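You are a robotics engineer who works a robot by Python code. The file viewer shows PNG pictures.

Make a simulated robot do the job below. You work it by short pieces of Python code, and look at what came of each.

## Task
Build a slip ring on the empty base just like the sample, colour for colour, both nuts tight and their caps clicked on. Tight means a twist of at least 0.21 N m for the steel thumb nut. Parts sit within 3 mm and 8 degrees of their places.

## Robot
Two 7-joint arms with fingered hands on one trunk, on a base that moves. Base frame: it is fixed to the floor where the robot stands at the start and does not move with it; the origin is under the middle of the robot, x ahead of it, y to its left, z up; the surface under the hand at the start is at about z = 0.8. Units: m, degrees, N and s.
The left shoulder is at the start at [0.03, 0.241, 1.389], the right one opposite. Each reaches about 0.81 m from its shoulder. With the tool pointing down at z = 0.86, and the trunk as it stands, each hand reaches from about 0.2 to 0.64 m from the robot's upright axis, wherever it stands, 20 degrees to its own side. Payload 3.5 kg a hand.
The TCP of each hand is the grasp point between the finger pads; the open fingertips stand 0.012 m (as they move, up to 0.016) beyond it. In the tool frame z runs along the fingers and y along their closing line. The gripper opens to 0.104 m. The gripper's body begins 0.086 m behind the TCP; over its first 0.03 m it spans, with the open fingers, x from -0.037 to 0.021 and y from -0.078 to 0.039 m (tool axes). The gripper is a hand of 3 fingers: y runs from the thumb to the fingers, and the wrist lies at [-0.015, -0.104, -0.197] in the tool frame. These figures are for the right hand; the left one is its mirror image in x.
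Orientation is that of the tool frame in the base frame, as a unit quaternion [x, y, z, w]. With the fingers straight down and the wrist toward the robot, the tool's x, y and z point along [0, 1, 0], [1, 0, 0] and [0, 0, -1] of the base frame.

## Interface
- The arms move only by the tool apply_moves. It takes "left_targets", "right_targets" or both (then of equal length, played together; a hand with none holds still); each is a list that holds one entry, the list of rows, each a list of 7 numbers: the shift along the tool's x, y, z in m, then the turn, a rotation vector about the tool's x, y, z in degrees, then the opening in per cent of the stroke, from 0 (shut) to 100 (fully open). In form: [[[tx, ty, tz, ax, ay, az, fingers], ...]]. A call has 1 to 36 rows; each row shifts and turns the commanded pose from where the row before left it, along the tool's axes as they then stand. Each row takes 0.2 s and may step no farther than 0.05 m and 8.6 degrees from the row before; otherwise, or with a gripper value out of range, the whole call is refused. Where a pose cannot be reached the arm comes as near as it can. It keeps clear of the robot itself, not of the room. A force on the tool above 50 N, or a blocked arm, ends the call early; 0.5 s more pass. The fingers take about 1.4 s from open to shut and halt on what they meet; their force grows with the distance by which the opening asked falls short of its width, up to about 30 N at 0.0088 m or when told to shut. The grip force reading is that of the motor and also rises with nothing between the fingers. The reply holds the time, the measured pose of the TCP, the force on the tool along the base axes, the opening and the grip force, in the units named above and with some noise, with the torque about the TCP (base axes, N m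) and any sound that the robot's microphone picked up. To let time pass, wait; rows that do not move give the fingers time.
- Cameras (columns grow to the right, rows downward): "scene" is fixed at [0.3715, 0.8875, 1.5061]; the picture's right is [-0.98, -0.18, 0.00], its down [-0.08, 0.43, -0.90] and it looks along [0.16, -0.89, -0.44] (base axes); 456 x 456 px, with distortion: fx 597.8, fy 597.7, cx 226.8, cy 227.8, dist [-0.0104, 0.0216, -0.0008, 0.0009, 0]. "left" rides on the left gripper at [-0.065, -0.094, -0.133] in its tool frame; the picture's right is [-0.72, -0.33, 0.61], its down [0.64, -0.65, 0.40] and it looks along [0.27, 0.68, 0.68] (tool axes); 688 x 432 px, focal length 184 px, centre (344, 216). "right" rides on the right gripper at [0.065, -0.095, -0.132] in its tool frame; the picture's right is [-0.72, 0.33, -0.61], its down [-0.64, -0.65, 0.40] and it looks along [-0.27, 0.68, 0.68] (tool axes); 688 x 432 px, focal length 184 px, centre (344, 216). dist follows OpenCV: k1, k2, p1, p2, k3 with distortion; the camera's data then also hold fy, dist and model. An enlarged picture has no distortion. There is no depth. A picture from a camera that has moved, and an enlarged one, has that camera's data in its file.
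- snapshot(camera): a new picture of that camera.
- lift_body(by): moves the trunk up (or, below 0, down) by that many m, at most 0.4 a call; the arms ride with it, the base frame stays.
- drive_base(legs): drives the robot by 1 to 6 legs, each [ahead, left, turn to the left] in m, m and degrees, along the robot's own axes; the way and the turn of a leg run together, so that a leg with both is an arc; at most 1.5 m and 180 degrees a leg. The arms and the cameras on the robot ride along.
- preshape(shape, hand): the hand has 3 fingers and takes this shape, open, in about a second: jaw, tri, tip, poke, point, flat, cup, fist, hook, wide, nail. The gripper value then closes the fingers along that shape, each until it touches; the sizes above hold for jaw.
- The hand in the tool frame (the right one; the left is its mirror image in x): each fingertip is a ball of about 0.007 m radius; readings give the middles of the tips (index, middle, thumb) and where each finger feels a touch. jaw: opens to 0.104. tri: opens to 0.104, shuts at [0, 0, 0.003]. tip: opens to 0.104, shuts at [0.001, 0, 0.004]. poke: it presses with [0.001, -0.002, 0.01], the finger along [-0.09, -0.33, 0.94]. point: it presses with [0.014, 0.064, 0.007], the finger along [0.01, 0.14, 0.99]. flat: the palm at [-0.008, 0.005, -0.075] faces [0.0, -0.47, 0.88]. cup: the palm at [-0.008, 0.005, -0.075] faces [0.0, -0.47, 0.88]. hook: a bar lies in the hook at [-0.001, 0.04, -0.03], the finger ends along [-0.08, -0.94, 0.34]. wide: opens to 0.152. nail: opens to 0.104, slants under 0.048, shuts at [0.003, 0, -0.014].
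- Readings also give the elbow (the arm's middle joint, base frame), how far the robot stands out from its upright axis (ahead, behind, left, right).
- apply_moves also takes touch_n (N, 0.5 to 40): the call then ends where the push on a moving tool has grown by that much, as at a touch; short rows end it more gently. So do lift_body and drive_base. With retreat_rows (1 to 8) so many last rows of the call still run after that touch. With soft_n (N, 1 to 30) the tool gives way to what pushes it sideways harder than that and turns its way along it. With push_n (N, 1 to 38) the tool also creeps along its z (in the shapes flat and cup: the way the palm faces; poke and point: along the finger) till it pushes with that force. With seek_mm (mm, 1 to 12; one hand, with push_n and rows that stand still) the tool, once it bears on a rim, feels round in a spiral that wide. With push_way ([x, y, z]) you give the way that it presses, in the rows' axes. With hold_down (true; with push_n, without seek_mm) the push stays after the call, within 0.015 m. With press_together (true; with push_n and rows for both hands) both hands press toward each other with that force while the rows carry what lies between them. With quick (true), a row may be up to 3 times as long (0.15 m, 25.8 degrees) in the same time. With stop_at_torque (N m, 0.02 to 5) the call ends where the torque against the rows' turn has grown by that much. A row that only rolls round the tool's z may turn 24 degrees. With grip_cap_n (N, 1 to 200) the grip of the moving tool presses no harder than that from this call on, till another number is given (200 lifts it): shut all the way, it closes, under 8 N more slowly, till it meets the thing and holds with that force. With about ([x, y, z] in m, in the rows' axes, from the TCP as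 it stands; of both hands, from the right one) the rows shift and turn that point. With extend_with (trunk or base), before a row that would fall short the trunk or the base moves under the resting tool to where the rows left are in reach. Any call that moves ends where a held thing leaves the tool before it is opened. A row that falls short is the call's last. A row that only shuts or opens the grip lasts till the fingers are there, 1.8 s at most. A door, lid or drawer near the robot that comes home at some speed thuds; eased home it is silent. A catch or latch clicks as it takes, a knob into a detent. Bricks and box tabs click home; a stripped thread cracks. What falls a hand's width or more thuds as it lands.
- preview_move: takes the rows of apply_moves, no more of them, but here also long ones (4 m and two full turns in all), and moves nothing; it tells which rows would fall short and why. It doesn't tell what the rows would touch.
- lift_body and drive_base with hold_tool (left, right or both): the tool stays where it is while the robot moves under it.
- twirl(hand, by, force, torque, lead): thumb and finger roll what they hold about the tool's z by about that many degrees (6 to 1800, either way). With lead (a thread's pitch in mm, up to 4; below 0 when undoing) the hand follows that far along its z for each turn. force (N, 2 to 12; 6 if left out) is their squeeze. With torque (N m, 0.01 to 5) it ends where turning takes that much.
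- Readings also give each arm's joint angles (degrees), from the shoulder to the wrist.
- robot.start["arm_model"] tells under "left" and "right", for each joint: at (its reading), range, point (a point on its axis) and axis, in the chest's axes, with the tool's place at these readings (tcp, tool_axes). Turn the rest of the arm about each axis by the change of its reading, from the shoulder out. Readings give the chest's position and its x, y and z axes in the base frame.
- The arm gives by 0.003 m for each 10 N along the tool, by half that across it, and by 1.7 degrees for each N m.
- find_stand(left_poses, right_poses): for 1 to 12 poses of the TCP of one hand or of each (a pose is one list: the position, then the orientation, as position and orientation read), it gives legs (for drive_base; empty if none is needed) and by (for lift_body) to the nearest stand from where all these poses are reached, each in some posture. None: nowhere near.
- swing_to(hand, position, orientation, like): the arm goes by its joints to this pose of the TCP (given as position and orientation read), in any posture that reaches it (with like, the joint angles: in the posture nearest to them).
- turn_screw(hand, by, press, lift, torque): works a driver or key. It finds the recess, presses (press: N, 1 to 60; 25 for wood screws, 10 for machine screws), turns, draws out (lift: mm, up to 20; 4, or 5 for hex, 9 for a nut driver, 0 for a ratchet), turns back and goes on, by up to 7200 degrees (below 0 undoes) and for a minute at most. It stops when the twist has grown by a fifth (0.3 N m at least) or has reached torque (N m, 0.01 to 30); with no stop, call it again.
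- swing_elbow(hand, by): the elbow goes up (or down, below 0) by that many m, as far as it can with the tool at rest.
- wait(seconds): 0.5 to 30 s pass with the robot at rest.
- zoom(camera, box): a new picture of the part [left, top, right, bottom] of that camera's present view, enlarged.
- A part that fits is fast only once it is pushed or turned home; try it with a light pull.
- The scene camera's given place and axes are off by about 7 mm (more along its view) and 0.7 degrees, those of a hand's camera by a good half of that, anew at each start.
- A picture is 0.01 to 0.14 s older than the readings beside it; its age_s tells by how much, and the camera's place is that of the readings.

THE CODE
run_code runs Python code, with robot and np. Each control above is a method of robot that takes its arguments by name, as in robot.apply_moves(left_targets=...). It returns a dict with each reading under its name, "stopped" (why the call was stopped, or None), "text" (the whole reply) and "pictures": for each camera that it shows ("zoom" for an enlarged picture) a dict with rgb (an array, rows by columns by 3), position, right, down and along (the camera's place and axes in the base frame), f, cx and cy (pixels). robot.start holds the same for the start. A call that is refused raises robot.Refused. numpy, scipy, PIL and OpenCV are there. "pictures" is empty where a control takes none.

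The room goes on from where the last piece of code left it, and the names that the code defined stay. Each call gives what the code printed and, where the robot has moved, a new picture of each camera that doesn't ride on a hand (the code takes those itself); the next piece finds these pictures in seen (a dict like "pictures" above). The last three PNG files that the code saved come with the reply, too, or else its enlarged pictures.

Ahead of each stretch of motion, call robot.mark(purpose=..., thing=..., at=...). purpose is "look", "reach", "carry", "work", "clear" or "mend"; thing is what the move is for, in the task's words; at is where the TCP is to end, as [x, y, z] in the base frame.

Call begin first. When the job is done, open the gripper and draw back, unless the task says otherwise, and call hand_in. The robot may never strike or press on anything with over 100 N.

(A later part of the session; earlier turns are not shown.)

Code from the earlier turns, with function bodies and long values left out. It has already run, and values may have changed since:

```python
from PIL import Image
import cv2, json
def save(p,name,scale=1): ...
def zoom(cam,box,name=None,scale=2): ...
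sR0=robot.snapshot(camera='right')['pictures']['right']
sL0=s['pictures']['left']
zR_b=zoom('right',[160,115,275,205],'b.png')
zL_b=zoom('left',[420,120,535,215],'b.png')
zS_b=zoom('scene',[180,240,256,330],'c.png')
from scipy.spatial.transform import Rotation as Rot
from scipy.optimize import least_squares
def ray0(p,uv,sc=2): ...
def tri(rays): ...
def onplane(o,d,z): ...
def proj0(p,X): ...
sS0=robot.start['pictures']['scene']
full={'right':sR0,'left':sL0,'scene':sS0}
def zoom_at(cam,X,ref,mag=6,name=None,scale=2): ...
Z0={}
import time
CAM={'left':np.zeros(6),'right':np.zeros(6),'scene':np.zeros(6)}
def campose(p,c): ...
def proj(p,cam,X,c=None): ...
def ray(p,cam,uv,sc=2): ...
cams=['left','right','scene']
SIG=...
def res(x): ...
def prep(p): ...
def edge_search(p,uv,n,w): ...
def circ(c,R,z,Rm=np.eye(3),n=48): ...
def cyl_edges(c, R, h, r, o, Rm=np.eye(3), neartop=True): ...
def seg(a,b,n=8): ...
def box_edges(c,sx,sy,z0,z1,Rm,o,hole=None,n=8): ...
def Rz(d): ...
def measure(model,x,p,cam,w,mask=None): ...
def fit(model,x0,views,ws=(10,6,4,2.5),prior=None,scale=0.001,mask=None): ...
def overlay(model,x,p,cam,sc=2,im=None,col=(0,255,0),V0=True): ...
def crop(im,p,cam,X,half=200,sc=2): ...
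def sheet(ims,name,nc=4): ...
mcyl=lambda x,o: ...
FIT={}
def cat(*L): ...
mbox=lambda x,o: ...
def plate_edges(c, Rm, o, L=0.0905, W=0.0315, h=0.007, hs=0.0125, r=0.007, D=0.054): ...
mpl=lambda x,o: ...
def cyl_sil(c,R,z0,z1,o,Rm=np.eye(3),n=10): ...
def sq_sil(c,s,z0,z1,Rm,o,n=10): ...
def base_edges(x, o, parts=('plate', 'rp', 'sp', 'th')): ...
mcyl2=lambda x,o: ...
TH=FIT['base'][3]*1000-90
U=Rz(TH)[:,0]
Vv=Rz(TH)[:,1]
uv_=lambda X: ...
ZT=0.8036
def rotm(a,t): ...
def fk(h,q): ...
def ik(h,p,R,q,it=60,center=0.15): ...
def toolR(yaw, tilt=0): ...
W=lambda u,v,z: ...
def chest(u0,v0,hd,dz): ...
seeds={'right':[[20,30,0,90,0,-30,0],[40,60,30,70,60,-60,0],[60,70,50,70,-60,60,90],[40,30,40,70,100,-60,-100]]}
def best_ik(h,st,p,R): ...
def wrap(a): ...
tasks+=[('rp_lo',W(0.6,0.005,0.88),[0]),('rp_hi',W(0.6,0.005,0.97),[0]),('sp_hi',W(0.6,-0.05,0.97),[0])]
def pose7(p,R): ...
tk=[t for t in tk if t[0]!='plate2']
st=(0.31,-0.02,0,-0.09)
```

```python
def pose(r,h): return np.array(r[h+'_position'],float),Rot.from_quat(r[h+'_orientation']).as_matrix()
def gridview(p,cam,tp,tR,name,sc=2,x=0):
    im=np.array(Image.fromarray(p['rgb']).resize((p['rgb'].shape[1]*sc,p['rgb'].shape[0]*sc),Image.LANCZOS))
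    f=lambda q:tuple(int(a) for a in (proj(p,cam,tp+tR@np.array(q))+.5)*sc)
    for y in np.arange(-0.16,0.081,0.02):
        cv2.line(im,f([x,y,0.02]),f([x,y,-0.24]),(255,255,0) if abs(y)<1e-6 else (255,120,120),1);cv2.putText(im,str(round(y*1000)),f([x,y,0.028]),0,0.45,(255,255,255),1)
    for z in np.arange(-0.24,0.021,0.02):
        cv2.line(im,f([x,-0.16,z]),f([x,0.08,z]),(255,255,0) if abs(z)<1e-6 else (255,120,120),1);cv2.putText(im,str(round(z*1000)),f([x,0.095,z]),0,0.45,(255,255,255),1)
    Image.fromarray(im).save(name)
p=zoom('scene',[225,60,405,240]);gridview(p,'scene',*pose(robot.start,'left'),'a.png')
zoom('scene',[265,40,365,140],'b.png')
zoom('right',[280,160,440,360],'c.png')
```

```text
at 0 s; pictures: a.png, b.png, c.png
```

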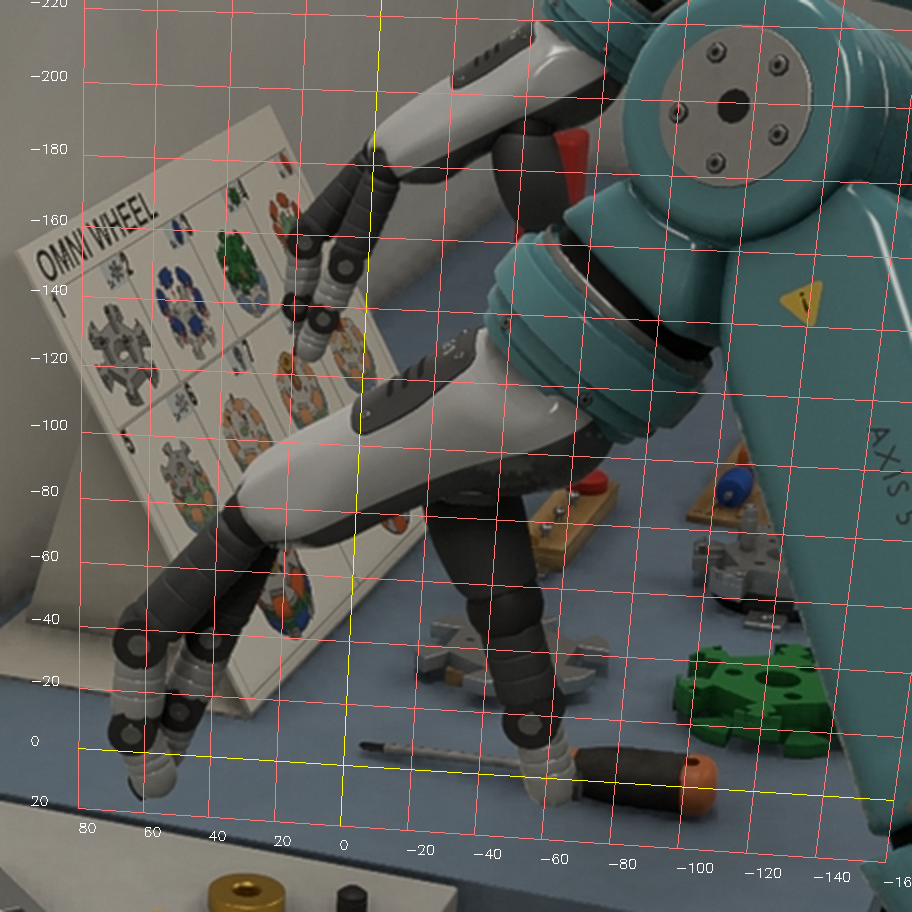

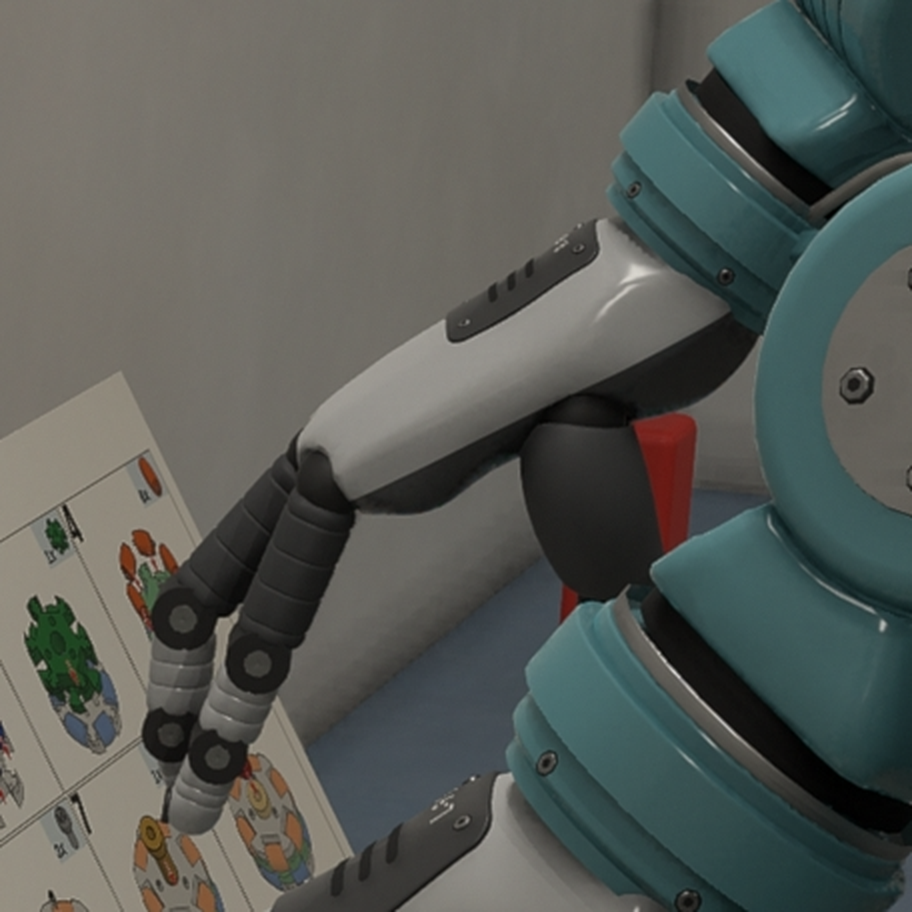

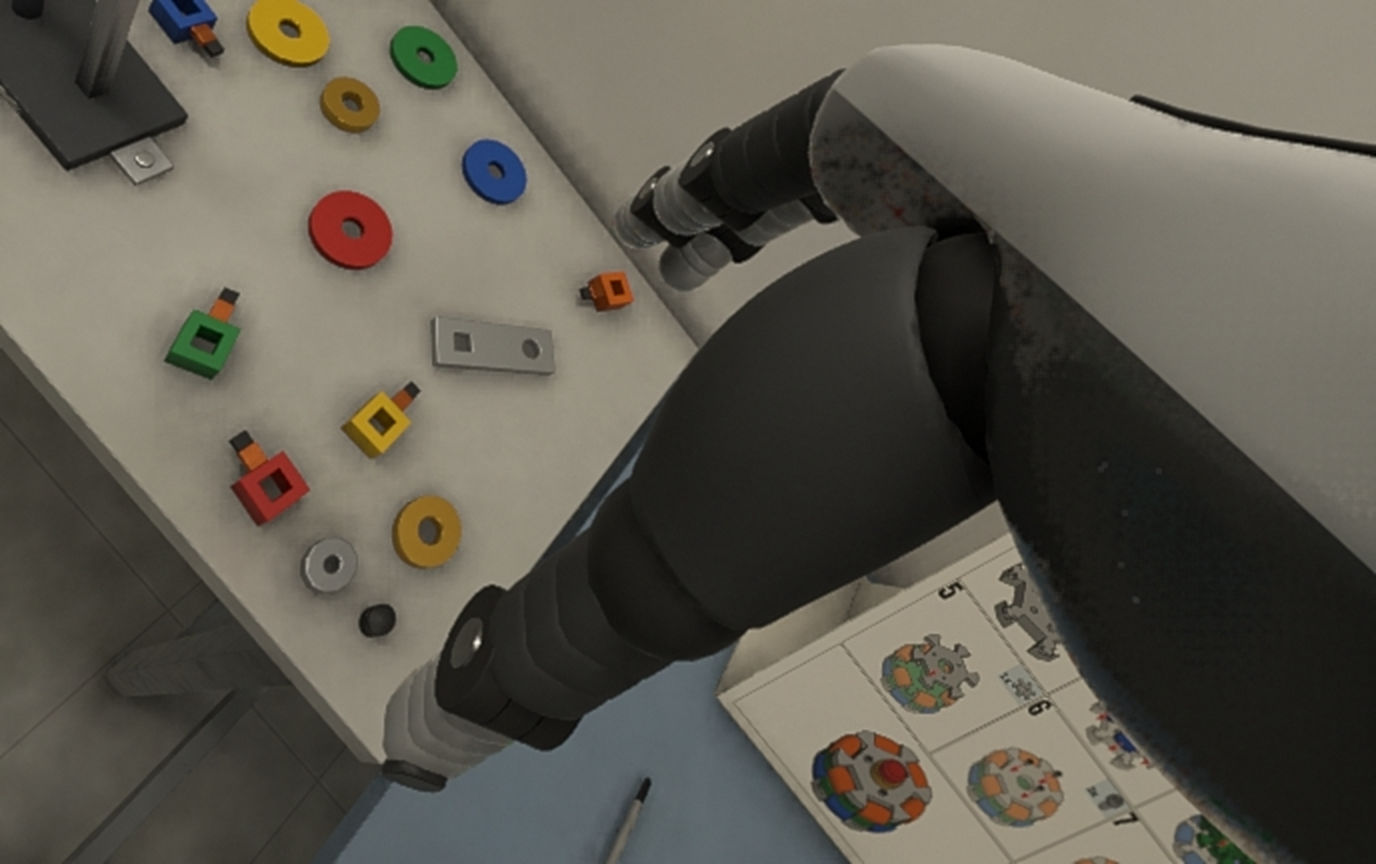

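```python
ST=(0.315,-0.025,5,-0.09)
def toolR2(yaw,pitch): return toolR(yaw)@rotm(np.array([1.,0,0]),np.radians(-pitch))
pL,RL=pose(robot.start,'left')
Rc_L=RL.T@np.stack([sL0['right'],sL0['down'],sL0['along']],1);tc_L=RL.T@(sL0['position']-pL)
def segdist(p,a,b):
    t=np.clip((p-a)@(b-a)/((b-a)@(b-a)),0,1);return np.linalg.norm(p-a-t*(b-a))
c,Rc=chest(*ST);out=[]
for u in(0.50,0.55):
 for v in(0.27,0.32):
  for z in(0.87,0.91):
   for yw in(-45,-25,-5):
    for pt in(0,20,40):
      p=W(u,v,z);R=toolR2(TH+yw,pt)
      q,e,m,P=best_ik('left',ST,p,R)
      if e>0.001 or m<8: continue
      o=p+R@tc_L;px=[]
      for T in(W(0.6,-0.05,0.98),W(0.6,0.005,0.98),W(0.6,-0.05,0.81)):
          d=(T-o)@(R@Rc_L);px.append([344+184*d[0]/d[2],216+184*d[1]/d[2]])
      px=np.array(px)
      el,wr=c+Rc@P[3],c+Rc@P[5]
      pts=[el+(wr-el)*t for t in np.linspace(0,1,6)]+[wr+(p-wr)*t for t in(.3,.6)]
      cl=min(segdist(a,sS0['position'],W(0.6,-0.02,zz)) for a in pts for zz in(0.81,0.88,0.96))
      if px[:,1].min()>15 and px[:,0].max()<660: out.append((round(cl,3),u,v,z,yw,pt,round(m),q.round().tolist(),px.round().tolist(),uv_(el).round(2).tolist()))
out.sort(reverse=True)
for o in out[:14]:print(o)
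print('sheet',[uv_(onplane(*ray(sR0,'right',q),0.805)) for q in[(735,640),(895,838)]])
```

```text
(np.float64(0.118), 0.5, 0.27, 0.87, -25, 40, 23, [-43.0, 68.0, -33.0, 111.0, 57.0, 46.0, -24.0], [[426.0, 66.0], [405.0, 84.0], [487.0, 141.0]], [0.23, 0.48, 1.19])
(np.float64(0.107), 0.55, 0.27, 0.87, -25, 40, 30, [-36.0, 65.0, -30.0, 110.0, 56.0, 36.0, -20.0], [[447.0, 36.0], [422.0, 57.0], [518.0, 126.0]], [0.23, 0.48, 1.17])
(np.float64(0.091), 0.5, 0.32, 0.87, -25, 40, 25, [-41.0, 75.0, -37.0, 105.0, 57.0, 54.0, -16.0], [[444.0, 50.0], [424.0, 68.0], [503.0, 125.0]], [0.25, 0.5, 1.21])
(np.float64(0.083), 0.55, 0.27, 0.91, -25, 40, 22, [-44.0, 73.0, -25.0, 119.0, 66.0, 38.0, -27.0], [[464.0, 58.0], [441.0, 80.0], [534.0, 146.0]], [0.24, 0.5, 1.21])
(np.float64(0.08), 0.55, 0.32, 0.87, -25, 40, 34, [-32.0, 73.0, -36.0, 104.0, 56.0, 45.0, -12.0], [[468.0, 19.0], [445.0, 38.0], [536.0, 107.0]], [0.26, 0.5, 1.2])
(np.float64(0.075), 0.5, 0.27, 0.87, -45, 40, 35, [-31.0, 75.0, -40.0, 103.0, 31.0, 46.0, 2.0], [[382.0, 119.0], [368.0, 129.0], [431.0, 176.0]], [0.26, 0.5, 1.2])
(np.float64(0.069), 0.5, 0.32, 0.91, -45, 20, 23, [-43.0, 24.0, 35.0, 120.0, 94.0, -68.0, -77.0], [[373.0, 79.0], [363.0, 93.0], [416.0, 142.0]], [0.14, 0.34, 1.09])
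(np.float64(0.068), 0.55, 0.27, 0.87, -45, 40, 43, [-22.0, 71.0, -38.0, 101.0, 23.0, 40.0, 13.0], [[397.0, 100.0], [383.0, 110.0], [451.0, 165.0]], [0.27, 0.49, 1.18])
(np.float64(0.062), 0.5, 0.32, 0.87, -45, 40, 37, [-29.0, 78.0, -41.0, 95.0, 29.0, 54.0, 8.0], [[393.0, 111.0], [381.0, 120.0], [439.0, 166.0]], [0.27, 0.5, 1.22])
(np.float64(0.056), 0.55, 0.32, 0.91, -45, 20, 28, [-38.0, 36.0, 25.0, 116.0, 96.0, -57.0, -71.0], [[392.0, 60.0], [382.0, 74.0], [436.0, 132.0]], [0.17, 0.39, 1.1])
(np.float64(0.055), 0.55, 0.32, 0.87, -45, 40, 46, [-20.0, 74.0, -40.0, 93.0, 23.0, 49.0, 18.0], [[408.0, 93.0], [396.0, 101.0], [459.0, 154.0]], [0.28, 0.5, 1.2])
(np.float64(0.053), 0.55, 0.32, 0.91, -25, 40, 26, [-40.0, 83.0, -32.0, 113.0, 66.0, 49.0, -18.0], [[484.0, 40.0], [462.0, 60.0], [552.0, 127.0]], [0.28, 0.51, 1.24])
(np.float64(0.047), 0.5, 0.27, 0.91, -45, 40, 32, [-34.0, 85.0, -40.0, 112.0, 42.0, 48.0, -6.0], [[394.0, 133.0], [381.0, 144.0], [443.0, 189.0]], [0.28, 0.51, 1.25])
(np.float64(0.044), 0.55, 0.27, 0.91, -45, 40, 34, [-30.0, 79.0, -32.0, 110.0, 32.0, 39.0, 7.0], [[410.0, 116.0], [397.0, 127.0], [464.0, 179.0]], [0.28, 0.51, 1.22])
sheet [array([ 0.6766, -0.5922,  0.805 ]), array([ 0.6762, -1.0176,  0.805 ])]
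at 0 s; pictures: none, as the robot has not moved
```

```python
LAST={'r':robot.start}
def show(r,h='right'):
    LAST['r']=r
    p,R=pose(r,h);y=R[:,1];z=R[:,2]
    print('t',r['time_s'],'stop:',r['stopped'],'| uvz',uv_(p),'yaw',round(wrap(np.degrees(np.arctan2(y[1],y[0]))-TH),2),'lean',np.degrees([z@U,z@Vv]).round(2),'F',r[h+'_contact_force'],'T',r[h+'_ft_torque'],'open',r[h+'_opening'],'grip',r[h+'_gripper_force'])
    print('   tips',r[h+'_fingertips'],'q',r[h+'_joint angles'],'chest',r['chest position'])
    ex={k:v for k,v in r.items() if k not in robot.start or (k=='stopped' and 0)}
    if ex: print('   ',ex)
    return r
def fl(a): return [float(x) for x in a]
def quat(R): return fl(Rot.from_matrix(R).as_quat())
# rest pose of the left hand, carried back to the present stand
Rb1=Rz(TH+ST[2]);b1=W(ST[0],ST[1],ST[3]);Rb0=Rz(0.2);b0=np.array([0.0026,0.0009,0])
pr=W(0.50,0.27,0.88);Rr=toolR2(TH-25,40)
p_=b0+Rb0@Rb1.T@(pr-b1);R_=Rb0@Rb1.T@Rr
print(p_)
robot.mark(purpose='clear',thing='left hand out of the way of the base',at=fl(p_))
r=show(robot.swing_to(hand='left',position=fl(p_),orientation=quat(R_),like=[-43,68,-33,111,57,46,-24]),'left')
print(r['text'])
```

```text
[0.2116 0.2794 0.97  ]
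t 3.8 stop: None | uvz [0.1335 0.3248 0.9694] yaw -15.2 lean [35.45 -9.74] F [0.2, 0.8, 0.1] T [-0.01, -0.01, -0.03] open 0.1039 grip 0.0
   tips [[-0.0057, 0.0586, 0.0034], [0.0105, 0.0592, 0.0042], [-0.0003, -0.059, 0.0022]] q [-45.9, 70.0, -30.9, 112.5, 57.9, 46.2, -24.5] chest [0.0089, -0.0003, 1.3899]
time_s: 3.8
left_position: [0.2119, 0.2801, 0.9694]
left_orientation: [0.814, 0.47, 0.17, 0.296]
left_contact_force: [0.2, 0.8, 0.1]
left_ft_torque: [-0.01, -0.01, -0.03]
left_opening: 0.1039
left_gripper_force: 0.0
left_shape: jaw
left_fingertips: [[-0.0057, 0.0586, 0.0034], [0.0105, 0.0592, 0.0042], [-0.0003, -0.059, 0.0022]]
left_joint angles: [-45.9, 70.0, -30.9, 112.5, 57.9, 46.2, -24.5]
left_elbow: [-0.0392, 0.5177, 1.2907]
right_position: [0.3985, -0.4107, 1.1307]
right_orientation: [0.706, 0.708, -0.001, 0.001]
right_contact_force: [-0.1, -0.4, 0.7]
right_ft_torque: [0.02, -0.02, -0.05]
right_opening: 0.1036
right_gripper_force: 0.1
right_shape: jaw
right_fingertips: [[0.0058, 0.0579, 0.0032], [-0.011, 0.0588, 0.0041], [-0.0003, -0.0599, 0.0015]]
right_joint angles: [-8.3, 65.1, 13.4, 122.7, 54.6, -71.3, 25.5]
right_elbow: [0.0369, -0.5128, 1.2675]
trunk travel left (down, up): [-0.484, 0.27]
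robot x, y, heading: [0.0026, 0.0009, 0.2]
stands out: [0.475, 0.24, 0.592, 0.591]
chest position: [0.0089, -0.0003, 1.3899]
chest axes: [[0.9996, 0.0, -0.0273], [0.0, 1.0, -0.0001], [0.0273, 0.0001, 0.9996]]
at 4 s; pictures: scene
```

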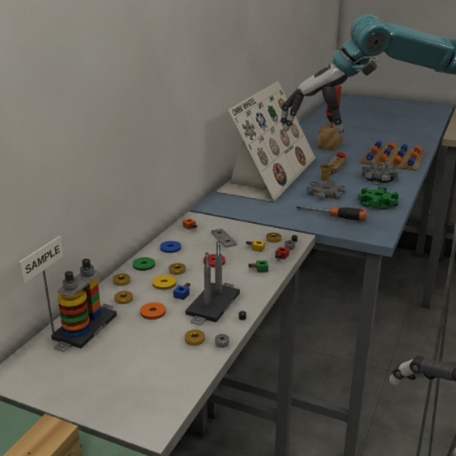

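```python
def snap(cam): return robot.snapshot(camera=cam)['pictures'][cam]
ps=[snap('right') for i in range(6)]
print(np.array([p['position'] for p in ps]).std(0)*1000,np.degrees(np.array([p['along'] for p in ps]).std(0)))
sL1=snap('left');save(sL1,'a.png',2)
Z1={k:zoom_at('left',FIT[k][:3]+([0,0,0.05] if k=='base' else 0),sL1) for k in ['base','dO','dB','dR','hG','rB','hB','rA']}
robot.mark(purpose='reach',thing='blue disc (stand at the table)',at=fl(W(0.745,-0.40,1.04)))
r=show(robot.drive_base(legs=[[0.3033,-0.0803,-9.96]]));print(r['robot x, y, heading'],uv_(np.r_[r['robot x, y, heading'][:2],0]),r['stands out'])
```

```text
[0. 0. 0.] [0. 0. 0.]
t 6.4 stop: None | uvz [ 0.7463 -0.4065  1.1306] yaw 4.53 lean [0. 0.] F [0.5, 0.7, 1.2] T [-0.01, -0.02, 0.0] open 0.1036 grip 0.0
   tips [[0.0058, 0.0579, 0.0032], [-0.011, 0.0588, 0.0041], [-0.0003, -0.0599, 0.0015]] q [-8.3, 65.1, 13.4, 122.7, 54.6, -71.3, 25.5] chest [0.3073, -0.1099, 1.3893]
[0.2985, -0.1092, -10.2] [ 0.3165 -0.0295  0.    ] [0.474, 0.24, 0.592, 0.591]
at 6 s; pictures: scene, a.png
```

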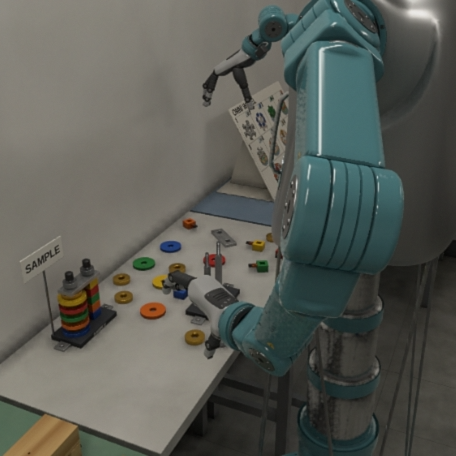

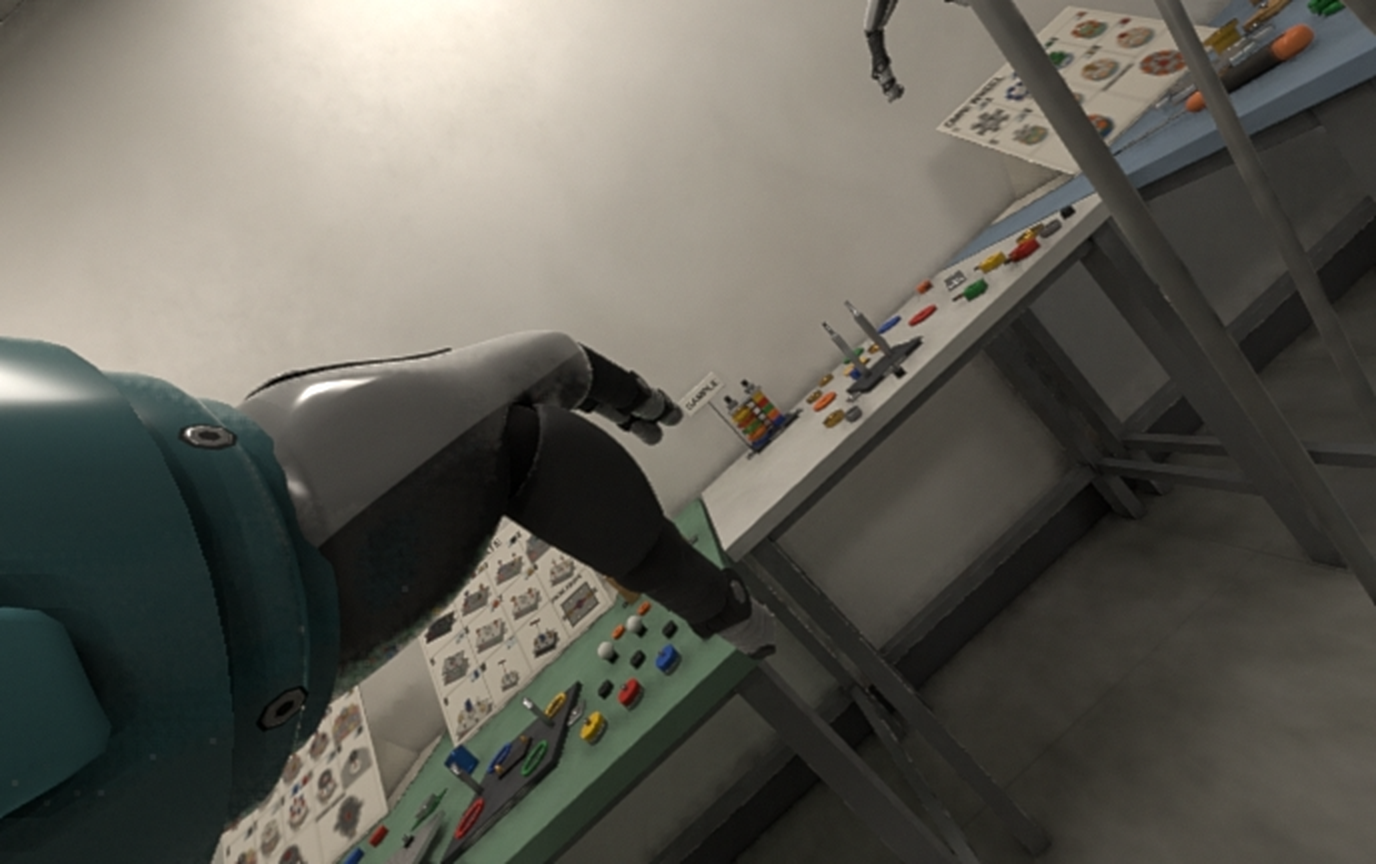

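```python
def visible(ref,cam,X,m=8):
    o,R=campose(ref,CAM[cam])
    if (X-o)@R[:,2]<0.03: return False
    u,v=proj(ref,cam,X);H,W_=ref['rgb'].shape[:2];return m<u<W_-m and m<v<H-m
def zoom_fit(cam,X,size,ref,name=None,scale=2):
    # enlargement that shows a ball of that radius round X
    o,R=campose(ref,CAM[cam]);d=(X-o)/np.linalg.norm(X-o);a=np.cross(d,[0.1,0.2,1.]);a/=np.linalg.norm(a);b=np.cross(d,a)
    t=np.linspace(0,6.28,16)[:,None];uv=proj(ref,cam,X+size*(np.cos(t)*a+np.sin(t)*b))
    lo,hi=uv.min(0),uv.max(0);H,W_=ref['rgb'].shape[:2]
    mag=float(np.clip(min(W_/(hi[0]-lo[0]),H/(hi[1]-lo[1])),1.2,6));w,h=W_/mag,H/mag
    u,v=(lo+hi)/2;u=np.clip(u,w/2,W_-w/2);v=np.clip(v,h/2,H-h/2)
    return zoom(cam,[u-w/2,v-h/2,u+w/2,v+h/2],name,scale)
def cen(k): return FIT[k][:3]+([0,0,0.055] if k=='base' else 0)
SIZE=lambda k:0.1 if k=='base' else 0.06 if k=='plate' else 0.038
def grab(cam,keys):
    ref=snap(cam);return ref,{k:zoom_fit(cam,cen(k),SIZE(k),ref) for k in keys if visible(ref,cam,cen(k))}
sR2,ZR2=grab('right',FIT);sL2,ZL2=grab('left',FIT);save(sR2,'a.png',2);save(sL2,'b.png',2)
robot.mark(purpose='reach',thing='blue disc (lower the trunk)',at=fl(W(0.746,-0.406,1.04)))
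r=show(robot.lift_body(by=-0.09));print(r['left_position'],r['chest axes'])
sR3,ZR3=grab('right',FIT);sL3,ZL3=grab('left',FIT);save(sL3,'c.png',2)
```

```text
t 8.1 stop: None | uvz [ 0.7463 -0.408   1.0409] yaw 4.62 lean [ 0.03 -0.16] F [-0.5, 0.1, 0.0] T [0.01, -0.03, 0.02] open 0.1036 grip 0.0
   tips [[0.0058, 0.0579, 0.0032], [-0.011, 0.0588, 0.0041], [-0.0003, -0.0599, 0.0015]] q [-9.8, 61.8, 18.7, 125.4, 54.1, -74.0, 23.6] chest [0.3211, -0.1129, 1.3003]
[0.5567, 0.1294, 0.8806] [[0.9821, -0.1768, -0.0642], [0.1772, 0.9842, 0.0], [0.0632, -0.0113, 0.9979]]
at 8 s; pictures: scene, a.png, b.png, c.png
```

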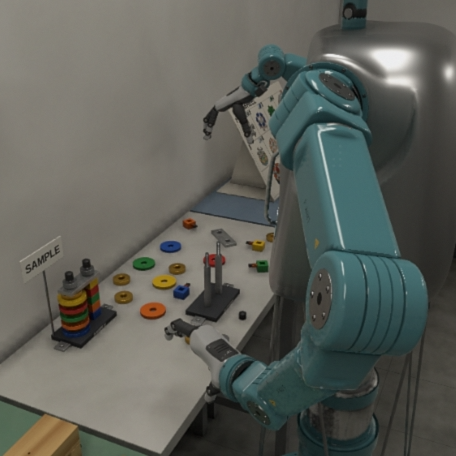

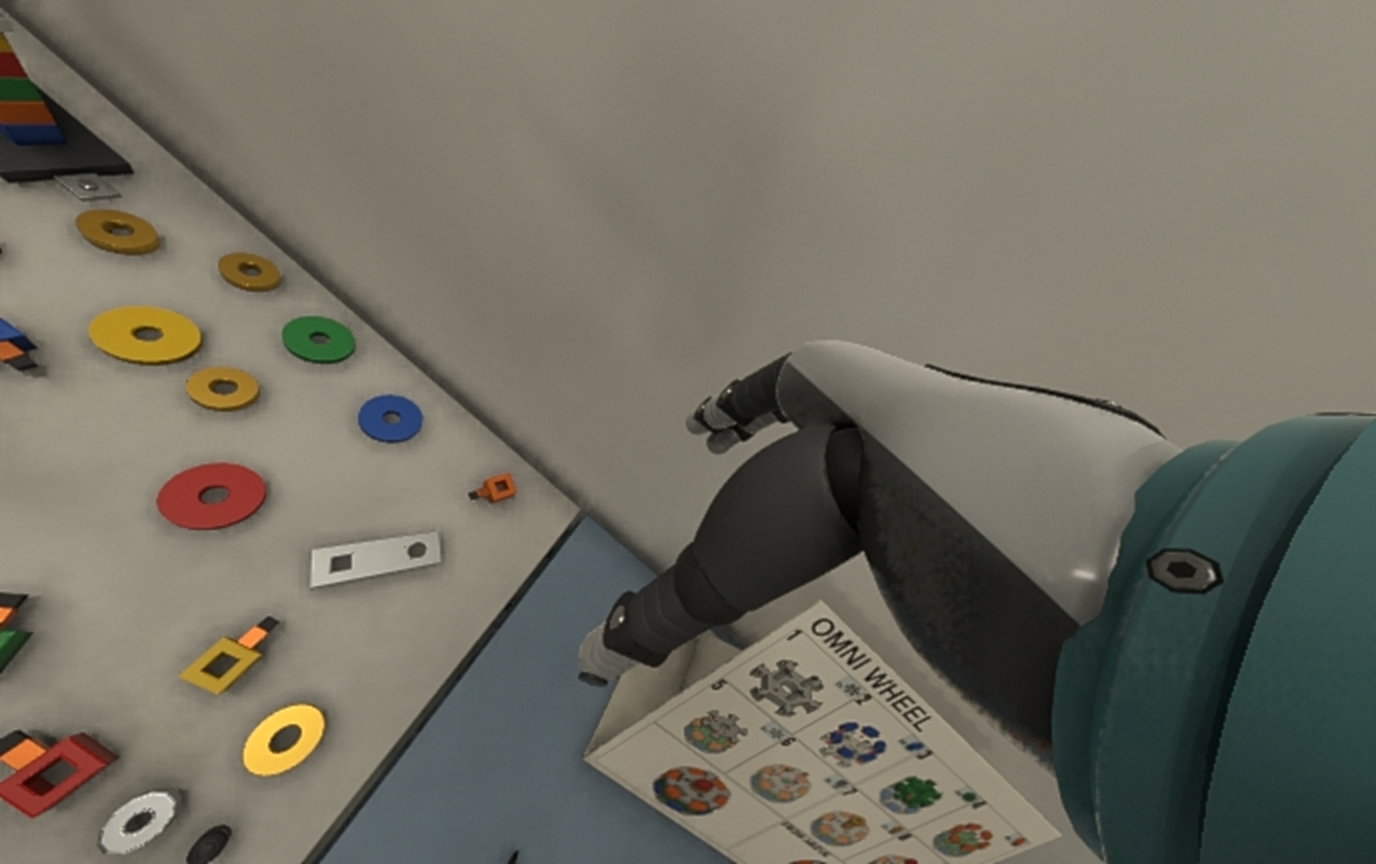

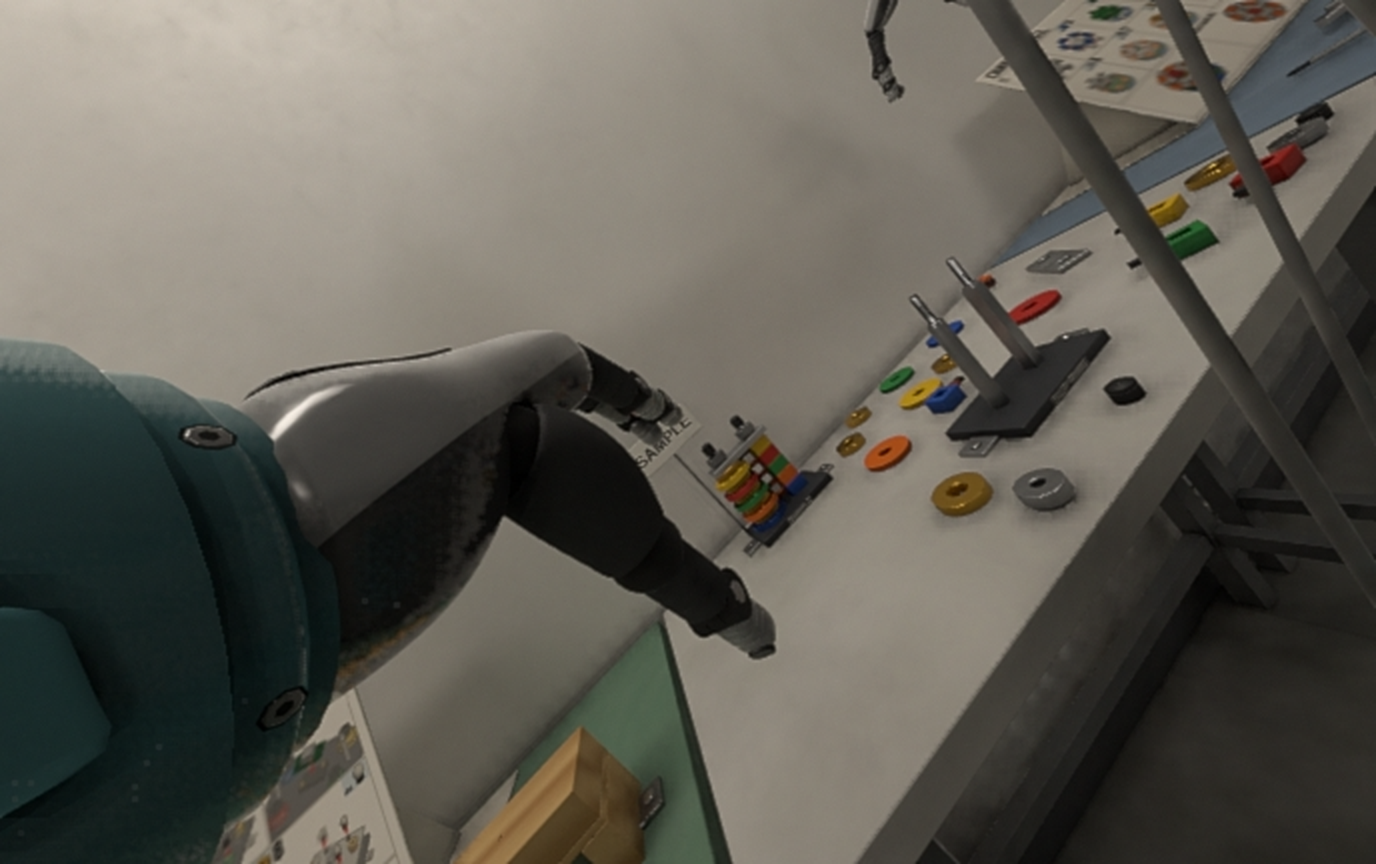

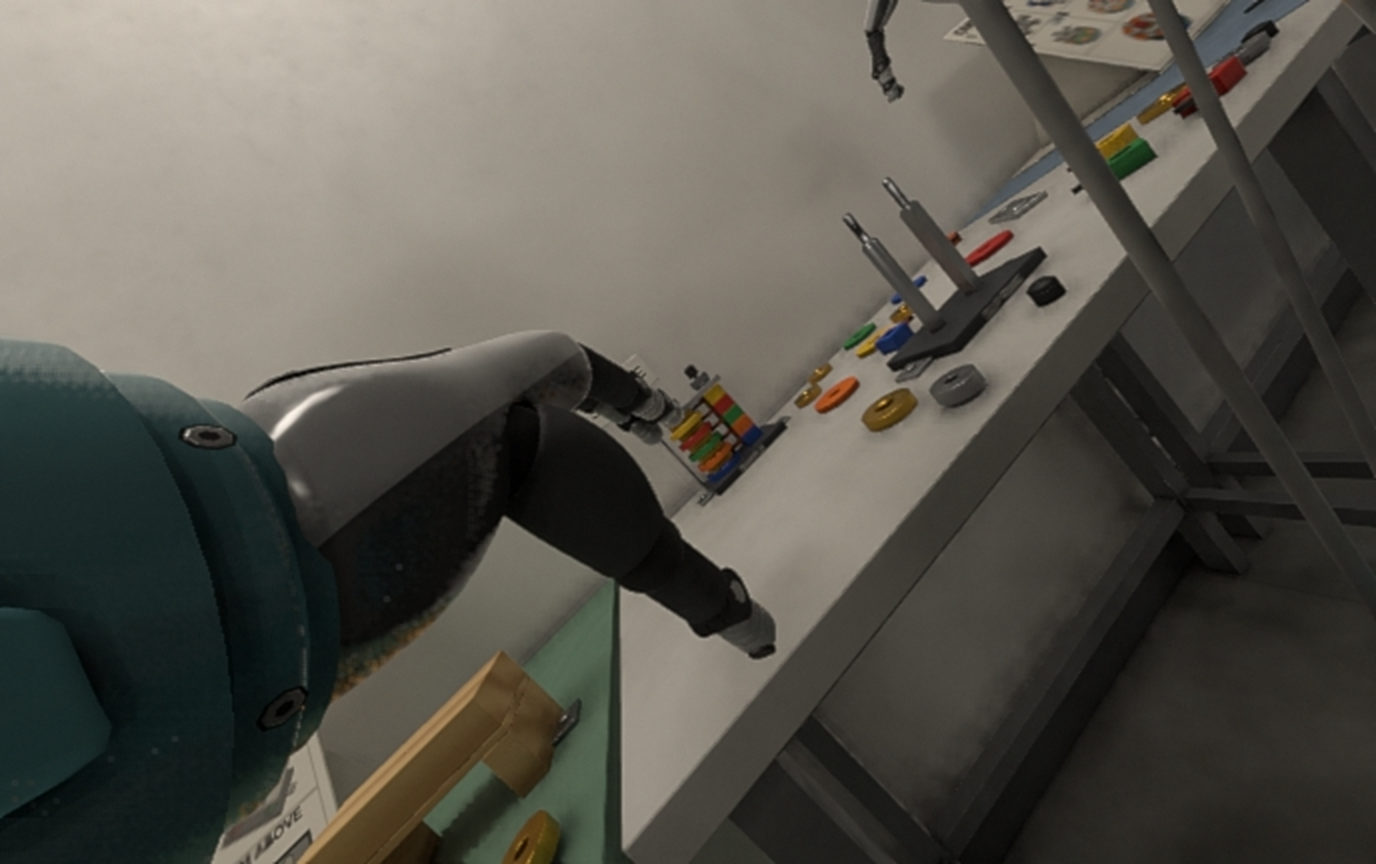

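```python
from scipy.sparse import lil_matrix
MODEL={k:(mcyl if k[0] in'dr' or k[:3]=='nut' else mbox if k[0]=='h' else mpl if k=='plate' else base_edges if k=='base' else mcyl2) for k in FIT}
VIEWS=[]  # (object, picture, camera, stance id)
for k in FIT:
    if k=='base': VIEWS+=[(k,zR_b,'right','R0'),(k,zL_b,'left','L0'),(k,zS_b,'scene','S')]
    else:
        for c,s_ in(('right','R0'),('left','L0'),('scene','S')):
            if visible(full[c],c,cen(k)): VIEWS.append((k,Z0[k,c],c,s_))
for Z,c,s_ in((Z1,'left','L1'),(ZR2,'right','R2'),(ZL2,'left','L2'),(ZR3,'right','R3'),(ZL3,'left','L3')):
    for k,p in Z.items():
        if c=='left' and s_ in('L1','L3') and k not in('base','rA','dO','nut1','cap1'): continue
        if c=='left' and s_=='L2' and k not in('base','rA','dO','nut1','cap1','dR','dG','hB'): continue
        VIEWS.append((k,p,c,s_))
# quick look at how the new stances fit the present model
for s_ in('L1','R2','L2','R3','L3'):
    out=[]
    for k,p,c,ss in VIEWS:
        if ss==s_ and k in('base','rA','dO','dB','dR','hY','plate','hO'):
            x0=FIT[k];m=lambda x,o:MODEL[k](np.r_[x0[:3]+x,x0[3:]],o)
            x,q=fit(m,np.zeros(3),[(p,c)],ws=(20,12,6,3),prior=lambda x:x/0.002)
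            out.append((k,(proj(p,c,x0[:3]+x)-proj(p,c,x0[:3])).round(1).tolist(),(x*1000).round(1).tolist(),q[1]))
    print(s_,*out,sep='\n   ')
```

```text
L1
   ('base', [3.9, 8.4], [0.4, 1.4, -5.3], 0.31)
   ('dO', [2.6, 7.1], [0.0, 2.1, -4.7], 0.2)
   ('rA', [3.7, 8.4], [1.5, 0.9, -5.4], 0.44)
R2
   ('dB', [6.1, -7.0], [3.4, 0.2, -0.3], 0.17)
   ('dR', [9.8, -11.4], [3.2, 0.4, 0.3], 0.29)
   ('hY', [10.8, -16.7], [3.2, 0.5, 0.2], 0.26)
   ('hO', [3.7, -7.3], [3.3, 0.2, -0.6], 0.19)
   ('plate', [5.2, -11.0], [4.3, 1.1, -7.0], 1.07)
L2
   ('dO', [-5.7, 24.2], [3.9, 6.2, -5.8], 0.27)
   ('dR', [7.5, 0.7], [-1.5, -0.4, -1.7], 0.85)
   ('rA', [4.9, -4.1], [-14.1, 14.9, 13.4], 1.18)
   ('base', [-4.7, 19.0], [4.6, 4.4, -7.0], 0.31)
R3
   ('dB', [3.8, -1.7], [2.0, 0.1, -1.7], 0.18)
   ('dR', [8.6, -5.8], [1.8, 0.3, -1.0], 0.36)
   ('hY', [6.9, -10.8], [1.8, 0.6, -1.2], 0.26)
   ('hO', [0.5, -2.9], [2.0, 0.1, -2.0], 0.24)
   ('plate', [1.3, -5.3], [2.7, 1.1, -6.7], 0.94)
L3
   ('dO', [-1.5, 3.1], [34.4, -34.0, -12.5], 0.95)
   ('rA', [6.6, 5.1], [28.2, -34.8, -17.8], 1.24)
   ('base', [-5.4, 16.9], [5.3, 3.5, -5.9], 0.31)
at 8 s; pictures: none, as the robot has not moved
```

```python
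STN={}   # small pose corrections per stance (camera axes)
def measure_view(k,p,c,pre=False,w=3):
    x0=FIT[k]
    if pre:
        m=lambda x,o:MODEL[k](np.r_[x0[:3]+x,x0[3:]],o)
        x,q=fit(m,np.zeros(3),[(p,c)],ws=pre,prior=lambda x:x/0.002)
        if q[1]>0.5: return None
        x0=np.r_[x0[:3]+x,x0[3:]]
    return measure(MODEL[k],x0,p,c,w)
HT={k:FIT[k][2]-ZT for k in FIT}
def hclass(k): return k[:3] if k[:3] in('nut','cap') else k if k in('plate','base') else k[0]
def BA(views,pre=False,w=3,odo=False,verbose=True):
    global ZT
    Ms=[(v,measure_view(*v[:3],pre=pre,w=w)) for v in views];Ms=[(v,m) for v,m in Ms if m is not None and m[2].sum()>15]
    keys=sorted({v[0] for v,m in Ms});stn=sorted({v[3] for v,m in Ms if v[2]!='scene'});cls=sorted({hclass(k) for k in keys})
    idx={};x0=[]
    def add(n,v): idx[n]=slice(len(x0),len(x0)+len(v));x0.extend(v)
    for c in cams:add(c,CAM[c])
    for s_ in stn:add('s'+s_,STN.get(s_,np.zeros(6)))
    add('odo',np.zeros(3))
    for c in cls:add('z'+c,[np.mean([FIT[k][2] for k in keys if hclass(k)==c])])
    for k in keys:add(k,[FIT[k][0],FIT[k][1],FIT[k][3]])
    x0=np.array(x0)
    # points are fixed in each object's frame
    loc=[]
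    for (k,p,c,s_),(q,n,ok) in Ms:
        P,_,_=MODEL[k](FIT[k],campose(p,CAM[c])[0]);loc.append(P[ok]-FIT[k][:3])
    rot=lambda k:k[0]=='h' or k in('plate','base')
    def rs(x):
        r=[]
        for ((k,p,c,s_),(q,n,ok)),L in zip(Ms,loc):
            a=x[idx[k]];P=(L@Rz((a[2]-FIT[k][3])*1000).T if rot(k) else L)+np.r_[a[:2],x[idx['z'+hclass(k)]]]
            if odo and c!='scene' and s_ not in('R0','L0','L1'):
                o=x[idx['odo']];P=(P-[.3,-.1,0])@Rz(np.degrees(o[2])).T+[.3+o[0],-.1+o[1],0]
            cc=x[idx[c]]+(x[idx['s'+s_]] if c!='scene' else 0)
            e=((proj(p,c,P,cc)-q[ok])*n[ok]).sum(1)/0.6
            r.append(np.sign(e)*np.sqrt(np.log1p(e*e))/np.sqrt(max(1,ok.sum()/25)))
        r+=[x[idx[c]]/SIG[c] for c in cams]
        r+=[x[idx['s'+s_]]/np.array([.00015]*3+[np.radians(.05)]*3) for s_ in stn]
        r.append(x[idx['odo']]/0.01)
        r+=[np.array([(x[idx[k]][2]-FIT[k][3])/0.01]) for k in keys]
        return np.concatenate(r)
    s=least_squares(rs,x0,x_scale=0.001,max_nfev=25);x=s.x
    sd=np.sqrt(np.diag(np.linalg.inv(s.jac.T@s.jac)))
    for c in cams:
        CAM[c]=x[idx[c]]
        if verbose:print(c,(CAM[c][:3]*1000).round(2),np.degrees(CAM[c][3:]).round(3),'sd',(sd[idx[c]][:3]*1000).round(2),np.degrees(sd[idx[c]][3:]).round(3))
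    for s_ in stn:
        STN[s_]=x[idx['s'+s_]]
        if verbose:print(' ',s_,(STN[s_][:3]*1000).round(2),np.degrees(STN[s_][3:]).round(3))
    old={k:FIT[k][:3].copy() for k in FIT}
    for k in keys:
        a=x[idx[k]];FIT[k]=FIT[k].copy();FIT[k][:2]=a[:2];FIT[k][2]=x[idx['z'+hclass(k)]][0]
        if rot(k):FIT[k][3]=a[2]
    if verbose:print('cost',s.cost,len(Ms),'odo',x[idx['odo']]*1000,'base',FIT['base'][:4],sd[idx['base']]*1000 if 'base' in idx else '',{c:round(float(x[idx['z'+c]][0]),4) for c in cls})
t=time.time()
BA([v for v in VIEWS if not(v[2]=='left' and v[3] in('L2','L3') and v[0]!='base')],pre=(20,12,6,3));print(time.time()-t)
```

```text
left [3.48 1.33 5.2 ] [ 0.237 -0.005 -0.082] sd [1.41 0.5  0.52] [0.044 0.042 0.045]
right [ 7.02 -2.25 12.34] [ 0.037 -0.403 -0.334] sd [0.5  1.29 0.81] [0.041 0.041 0.044]
scene [ 0.9  -2.27  5.21] [-0.002  0.363  0.264] sd [1.05 0.73 1.37] [0.014 0.042 0.022]
  L0 [0.07 0.07 0.01] [0.033 0.059 0.032]
  L1 [-0.05  0.1   0.07] [-0.138 -0.087  0.033]
  L2 [-0.05 -0.13  0.01] [ 0.075 -0.035 -0.069]
  L3 [ 0.05 -0.04 -0.07] [ 0.04   0.063 -0.   ]
  R0 [-0.07  0.12  0.42] [-0.056  0.114 -0.03 ]
  R2 [-0.21  0.09 -0.06] [-0.052 -0.09  -0.03 ]
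  R3 [ 0.31 -0.22 -0.32] [ 0.11  -0.04   0.046]
cost 550.3334669360445 82 odo [-0.  0. -0.] base [ 0.5828 -0.1792  0.8119  0.0754] [0.5603 1.0612 0.0856] {'base': 0.8119, 'cap': 0.8138, 'd': 0.8081, 'h': 0.8186, 'nut': 0.8144, 'plate': 0.8083, 'r': 0.8101}
79.52679395675659
at 8 s; pictures: none, as the robot has not moved
```

```python
CAM_a={k:v.copy() for k,v in CAM.items()};FIT_a={k:v.copy() for k,v in FIT.items()}
sub=[v for v in VIEWS if not(v[2]=='left' and v[3] in('L2','L3') and v[0]!='base') and v[0] in('base','dO','dB','dR','dG','hY','hO','hG','hR','rA','rE','rB')]
t=time.time();BA(sub,pre=(12,6,3),odo=True);print(time.time()-t)
```

```text
left [-0.52  3.51  5.73] [ 0.253  0.023 -0.034] sd [1.69 0.72 0.55] [0.058 0.05  0.051]
right [ 4.59 -5.24 10.69] [-0.001 -0.32  -0.234] sd [0.76 1.58 0.99] [0.059 0.05  0.06 ]
scene [-1.23 -1.31  0.78] [-0.005  0.426  0.282] sd [1.4  0.79 1.67] [0.017 0.072 0.036]
  L0 [0.08 0.07 0.02] [0.03  0.052 0.042]
  L1 [-0.03  0.09  0.02] [-0.121 -0.043  0.033]
  L2 [-0.07 -0.13  0.03] [ 0.072 -0.053 -0.073]
  L3 [ 0.02 -0.03 -0.05] [ 0.029  0.045 -0.003]
  R0 [-0.1   0.14  0.21] [-0.041  0.018 -0.08 ]
  R2 [-0.15  0.1   0.04] [-0.056 -0.054 -0.007]
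  R3 [ 0.26 -0.26 -0.2 ] [0.098 0.023 0.078]
cost 356.041674393628 54 odo [ 2.5709 -0.0625 -1.8885] base [ 0.5829 -0.175   0.8127  0.0754] [0.7481 1.4243 0.1019] {'base': 0.8127, 'd': 0.809, 'h': 0.8194, 'r': 0.8112}
42.380361557006836
at 8 s; pictures: none, as the robot has not moved
```

```python
def draw_tips(p,cam,r,h,sc=2,im=None,c=None,col=(0,255,0)):
    if im is None: im=np.array(Image.fromarray(p['rgb']).resize((p['rgb'].shape[1]*sc,p['rgb'].shape[0]*sc),Image.LANCZOS))
    tp,tR=pose(r,h);o,_=campose(p,CAM[cam] if c is None else c)
    for t in r[h+'_fingertips']:
        X=tp+tR@np.array(t);d=(X-o)/np.linalg.norm(X-o);a=np.cross(d,[.1,.2,1]);a/=np.linalg.norm(a);b=np.cross(d,a);tt=np.linspace(0,6.283,40)[:,None]
        for u,v in (proj(p,cam,X+0.007*(np.cos(tt)*a+np.sin(tt)*b),c)+.5)*sc-.5: cv2.circle(im,(int(u*8),int(v*8)),10,col,-1,cv2.LINE_AA,3)
    return im
r=LAST['r'];ims=[];TIPV=[]
for h,ref in(('right',sR3),('left',sL3)):
    tp,tR=pose(r,h)
    for j in(0,2):
        X=tp+tR@np.array(r[h+'_fingertips'][j]);p=zoom_fit(h,X,0.02,ref);TIPV.append((h,j,p))
        im=draw_tips(p,h,r,h);im=draw_tips(p,h,r,h,im=im,c=np.zeros(6),col=(255,0,0));ims.append(crop(im,p,h,X,230))
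tp,tR=pose(r,'right');X=tp+tR@np.array([0,0.058,0]);p=zoom_fit('scene',X,0.02,sS0);ims.append(crop(draw_tips(p,'scene',r,'right'),p,'scene',X,230))
p=zoom_fit('left',X,0.02,sL3);ims.append(crop(draw_tips(p,'left',r,'right'),p,'left',X,230))
sheet(ims,'a.png',3)
```

```text
at 8 s; pictures: a.png
```

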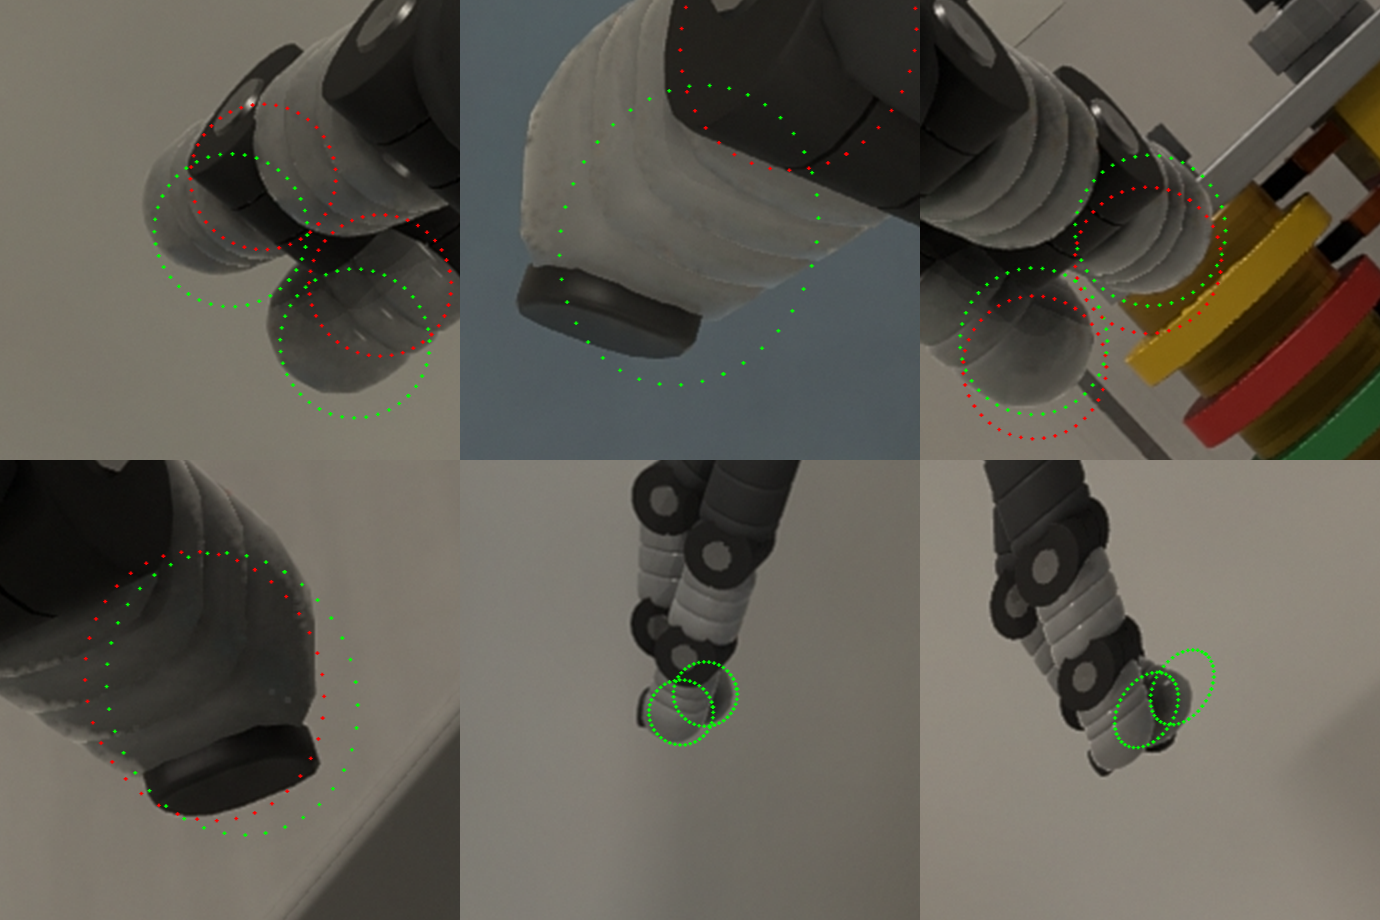

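```python
SIG={'left':np.array([.004,.004,.008]+[np.radians(.4)]*3),'right':np.array([.004,.004,.008]+[np.radians(.4)]*3),'scene':np.array([.007,.007,.012]+[np.radians(.7)]*3)}
def path_rows(p0,R0,poses,op):
    rows=[];p,R=p0,R0
    for i,(p1,R1) in enumerate(poses):
        o=op[i] if hasattr(op,'__len__') else op
        rows.append(fl(np.r_[R.T@(p1-p),np.degrees(Rot.from_matrix(R.T@R1).as_rotvec()),o]));p,R=p1,R1
    return rows
def prev(poses,h='right'):
    p,R=pose(LAST['r'],h);r=robot.preview_move(**{h+'_targets':[path_rows(p,R,poses,70)]});return r
def T_(u,v,z,yaw,tilt=0): return W(u,v,z),toolR(TH+yaw,tilt)
r_=prev([T_(0.809,-0.209,0.86,20),T_(0.809,-0.209,0.815,20),T_(0.809,-0.209,0.96,20),T_(0.605,0.0,0.96,0),T_(0.605,0.0,0.88,0),T_(0.605,0.0,0.96,0),T_(0.605,-0.05,0.96,0),T_(0.605,-0.05,0.88,0)])
print(r_['text'])
t=time.time();BA(sub,pre=(12,6,3),odo=False);print(time.time()-t)
```

```text
right hand would fall short: row 4, 5, 6, 7, 8 (row 4: the arm would meet the robot's body; short by 0.049 m and 3.0 degrees; the last pose is in reach with the trunk moved by 0.05 m; with extend_with the robot looks for a place from which the rows are in reach)
right fingertips at the last pose, as now bent (base frame): [[0.63, -0.21, 0.877], [0.627, -0.227, 0.876], [0.515, -0.186, 0.878]]
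left [6.85 1.13 6.29] [ 0.221  0.032 -0.039] sd [1.98 0.52 0.57] [0.046 0.045 0.048]
right [ 7.29  0.41 14.64] [-0.01  -0.412 -0.335] sd [0.51 1.8  1.09] [0.046 0.046 0.046]
scene [ 0.87 -0.59  8.56] [0.006 0.403 0.272] sd [1.23 0.89 1.89] [0.016 0.048 0.024]
  L0 [0.06 0.01 0.  ] [0.062 0.051 0.018]
  L1 [-0.05  0.1   0.06] [-0.139 -0.083  0.03 ]
  L2 [-0.05 -0.11  0.01] [ 0.061 -0.034 -0.06 ]
  L3 [ 0.05 -0.01 -0.07] [0.021 0.067 0.011]
  R0 [-0.07  0.16  0.23] [-0.062  0.091 -0.019]
  R2 [-0.14  0.06  0.  ] [-0.046 -0.082 -0.032]
  R3 [ 0.22 -0.21 -0.23] [ 0.108 -0.015  0.046]
cost 390.78530454557335 54 odo [ 0.  0. -0.] base [ 0.5824 -0.1817  0.8091  0.0754] [0.6679 1.4409 0.0869] {'base': 0.8091, 'd': 0.8053, 'h': 0.8157, 'r': 0.8074}
37.63813304901123
at 8 s; pictures: scene
```

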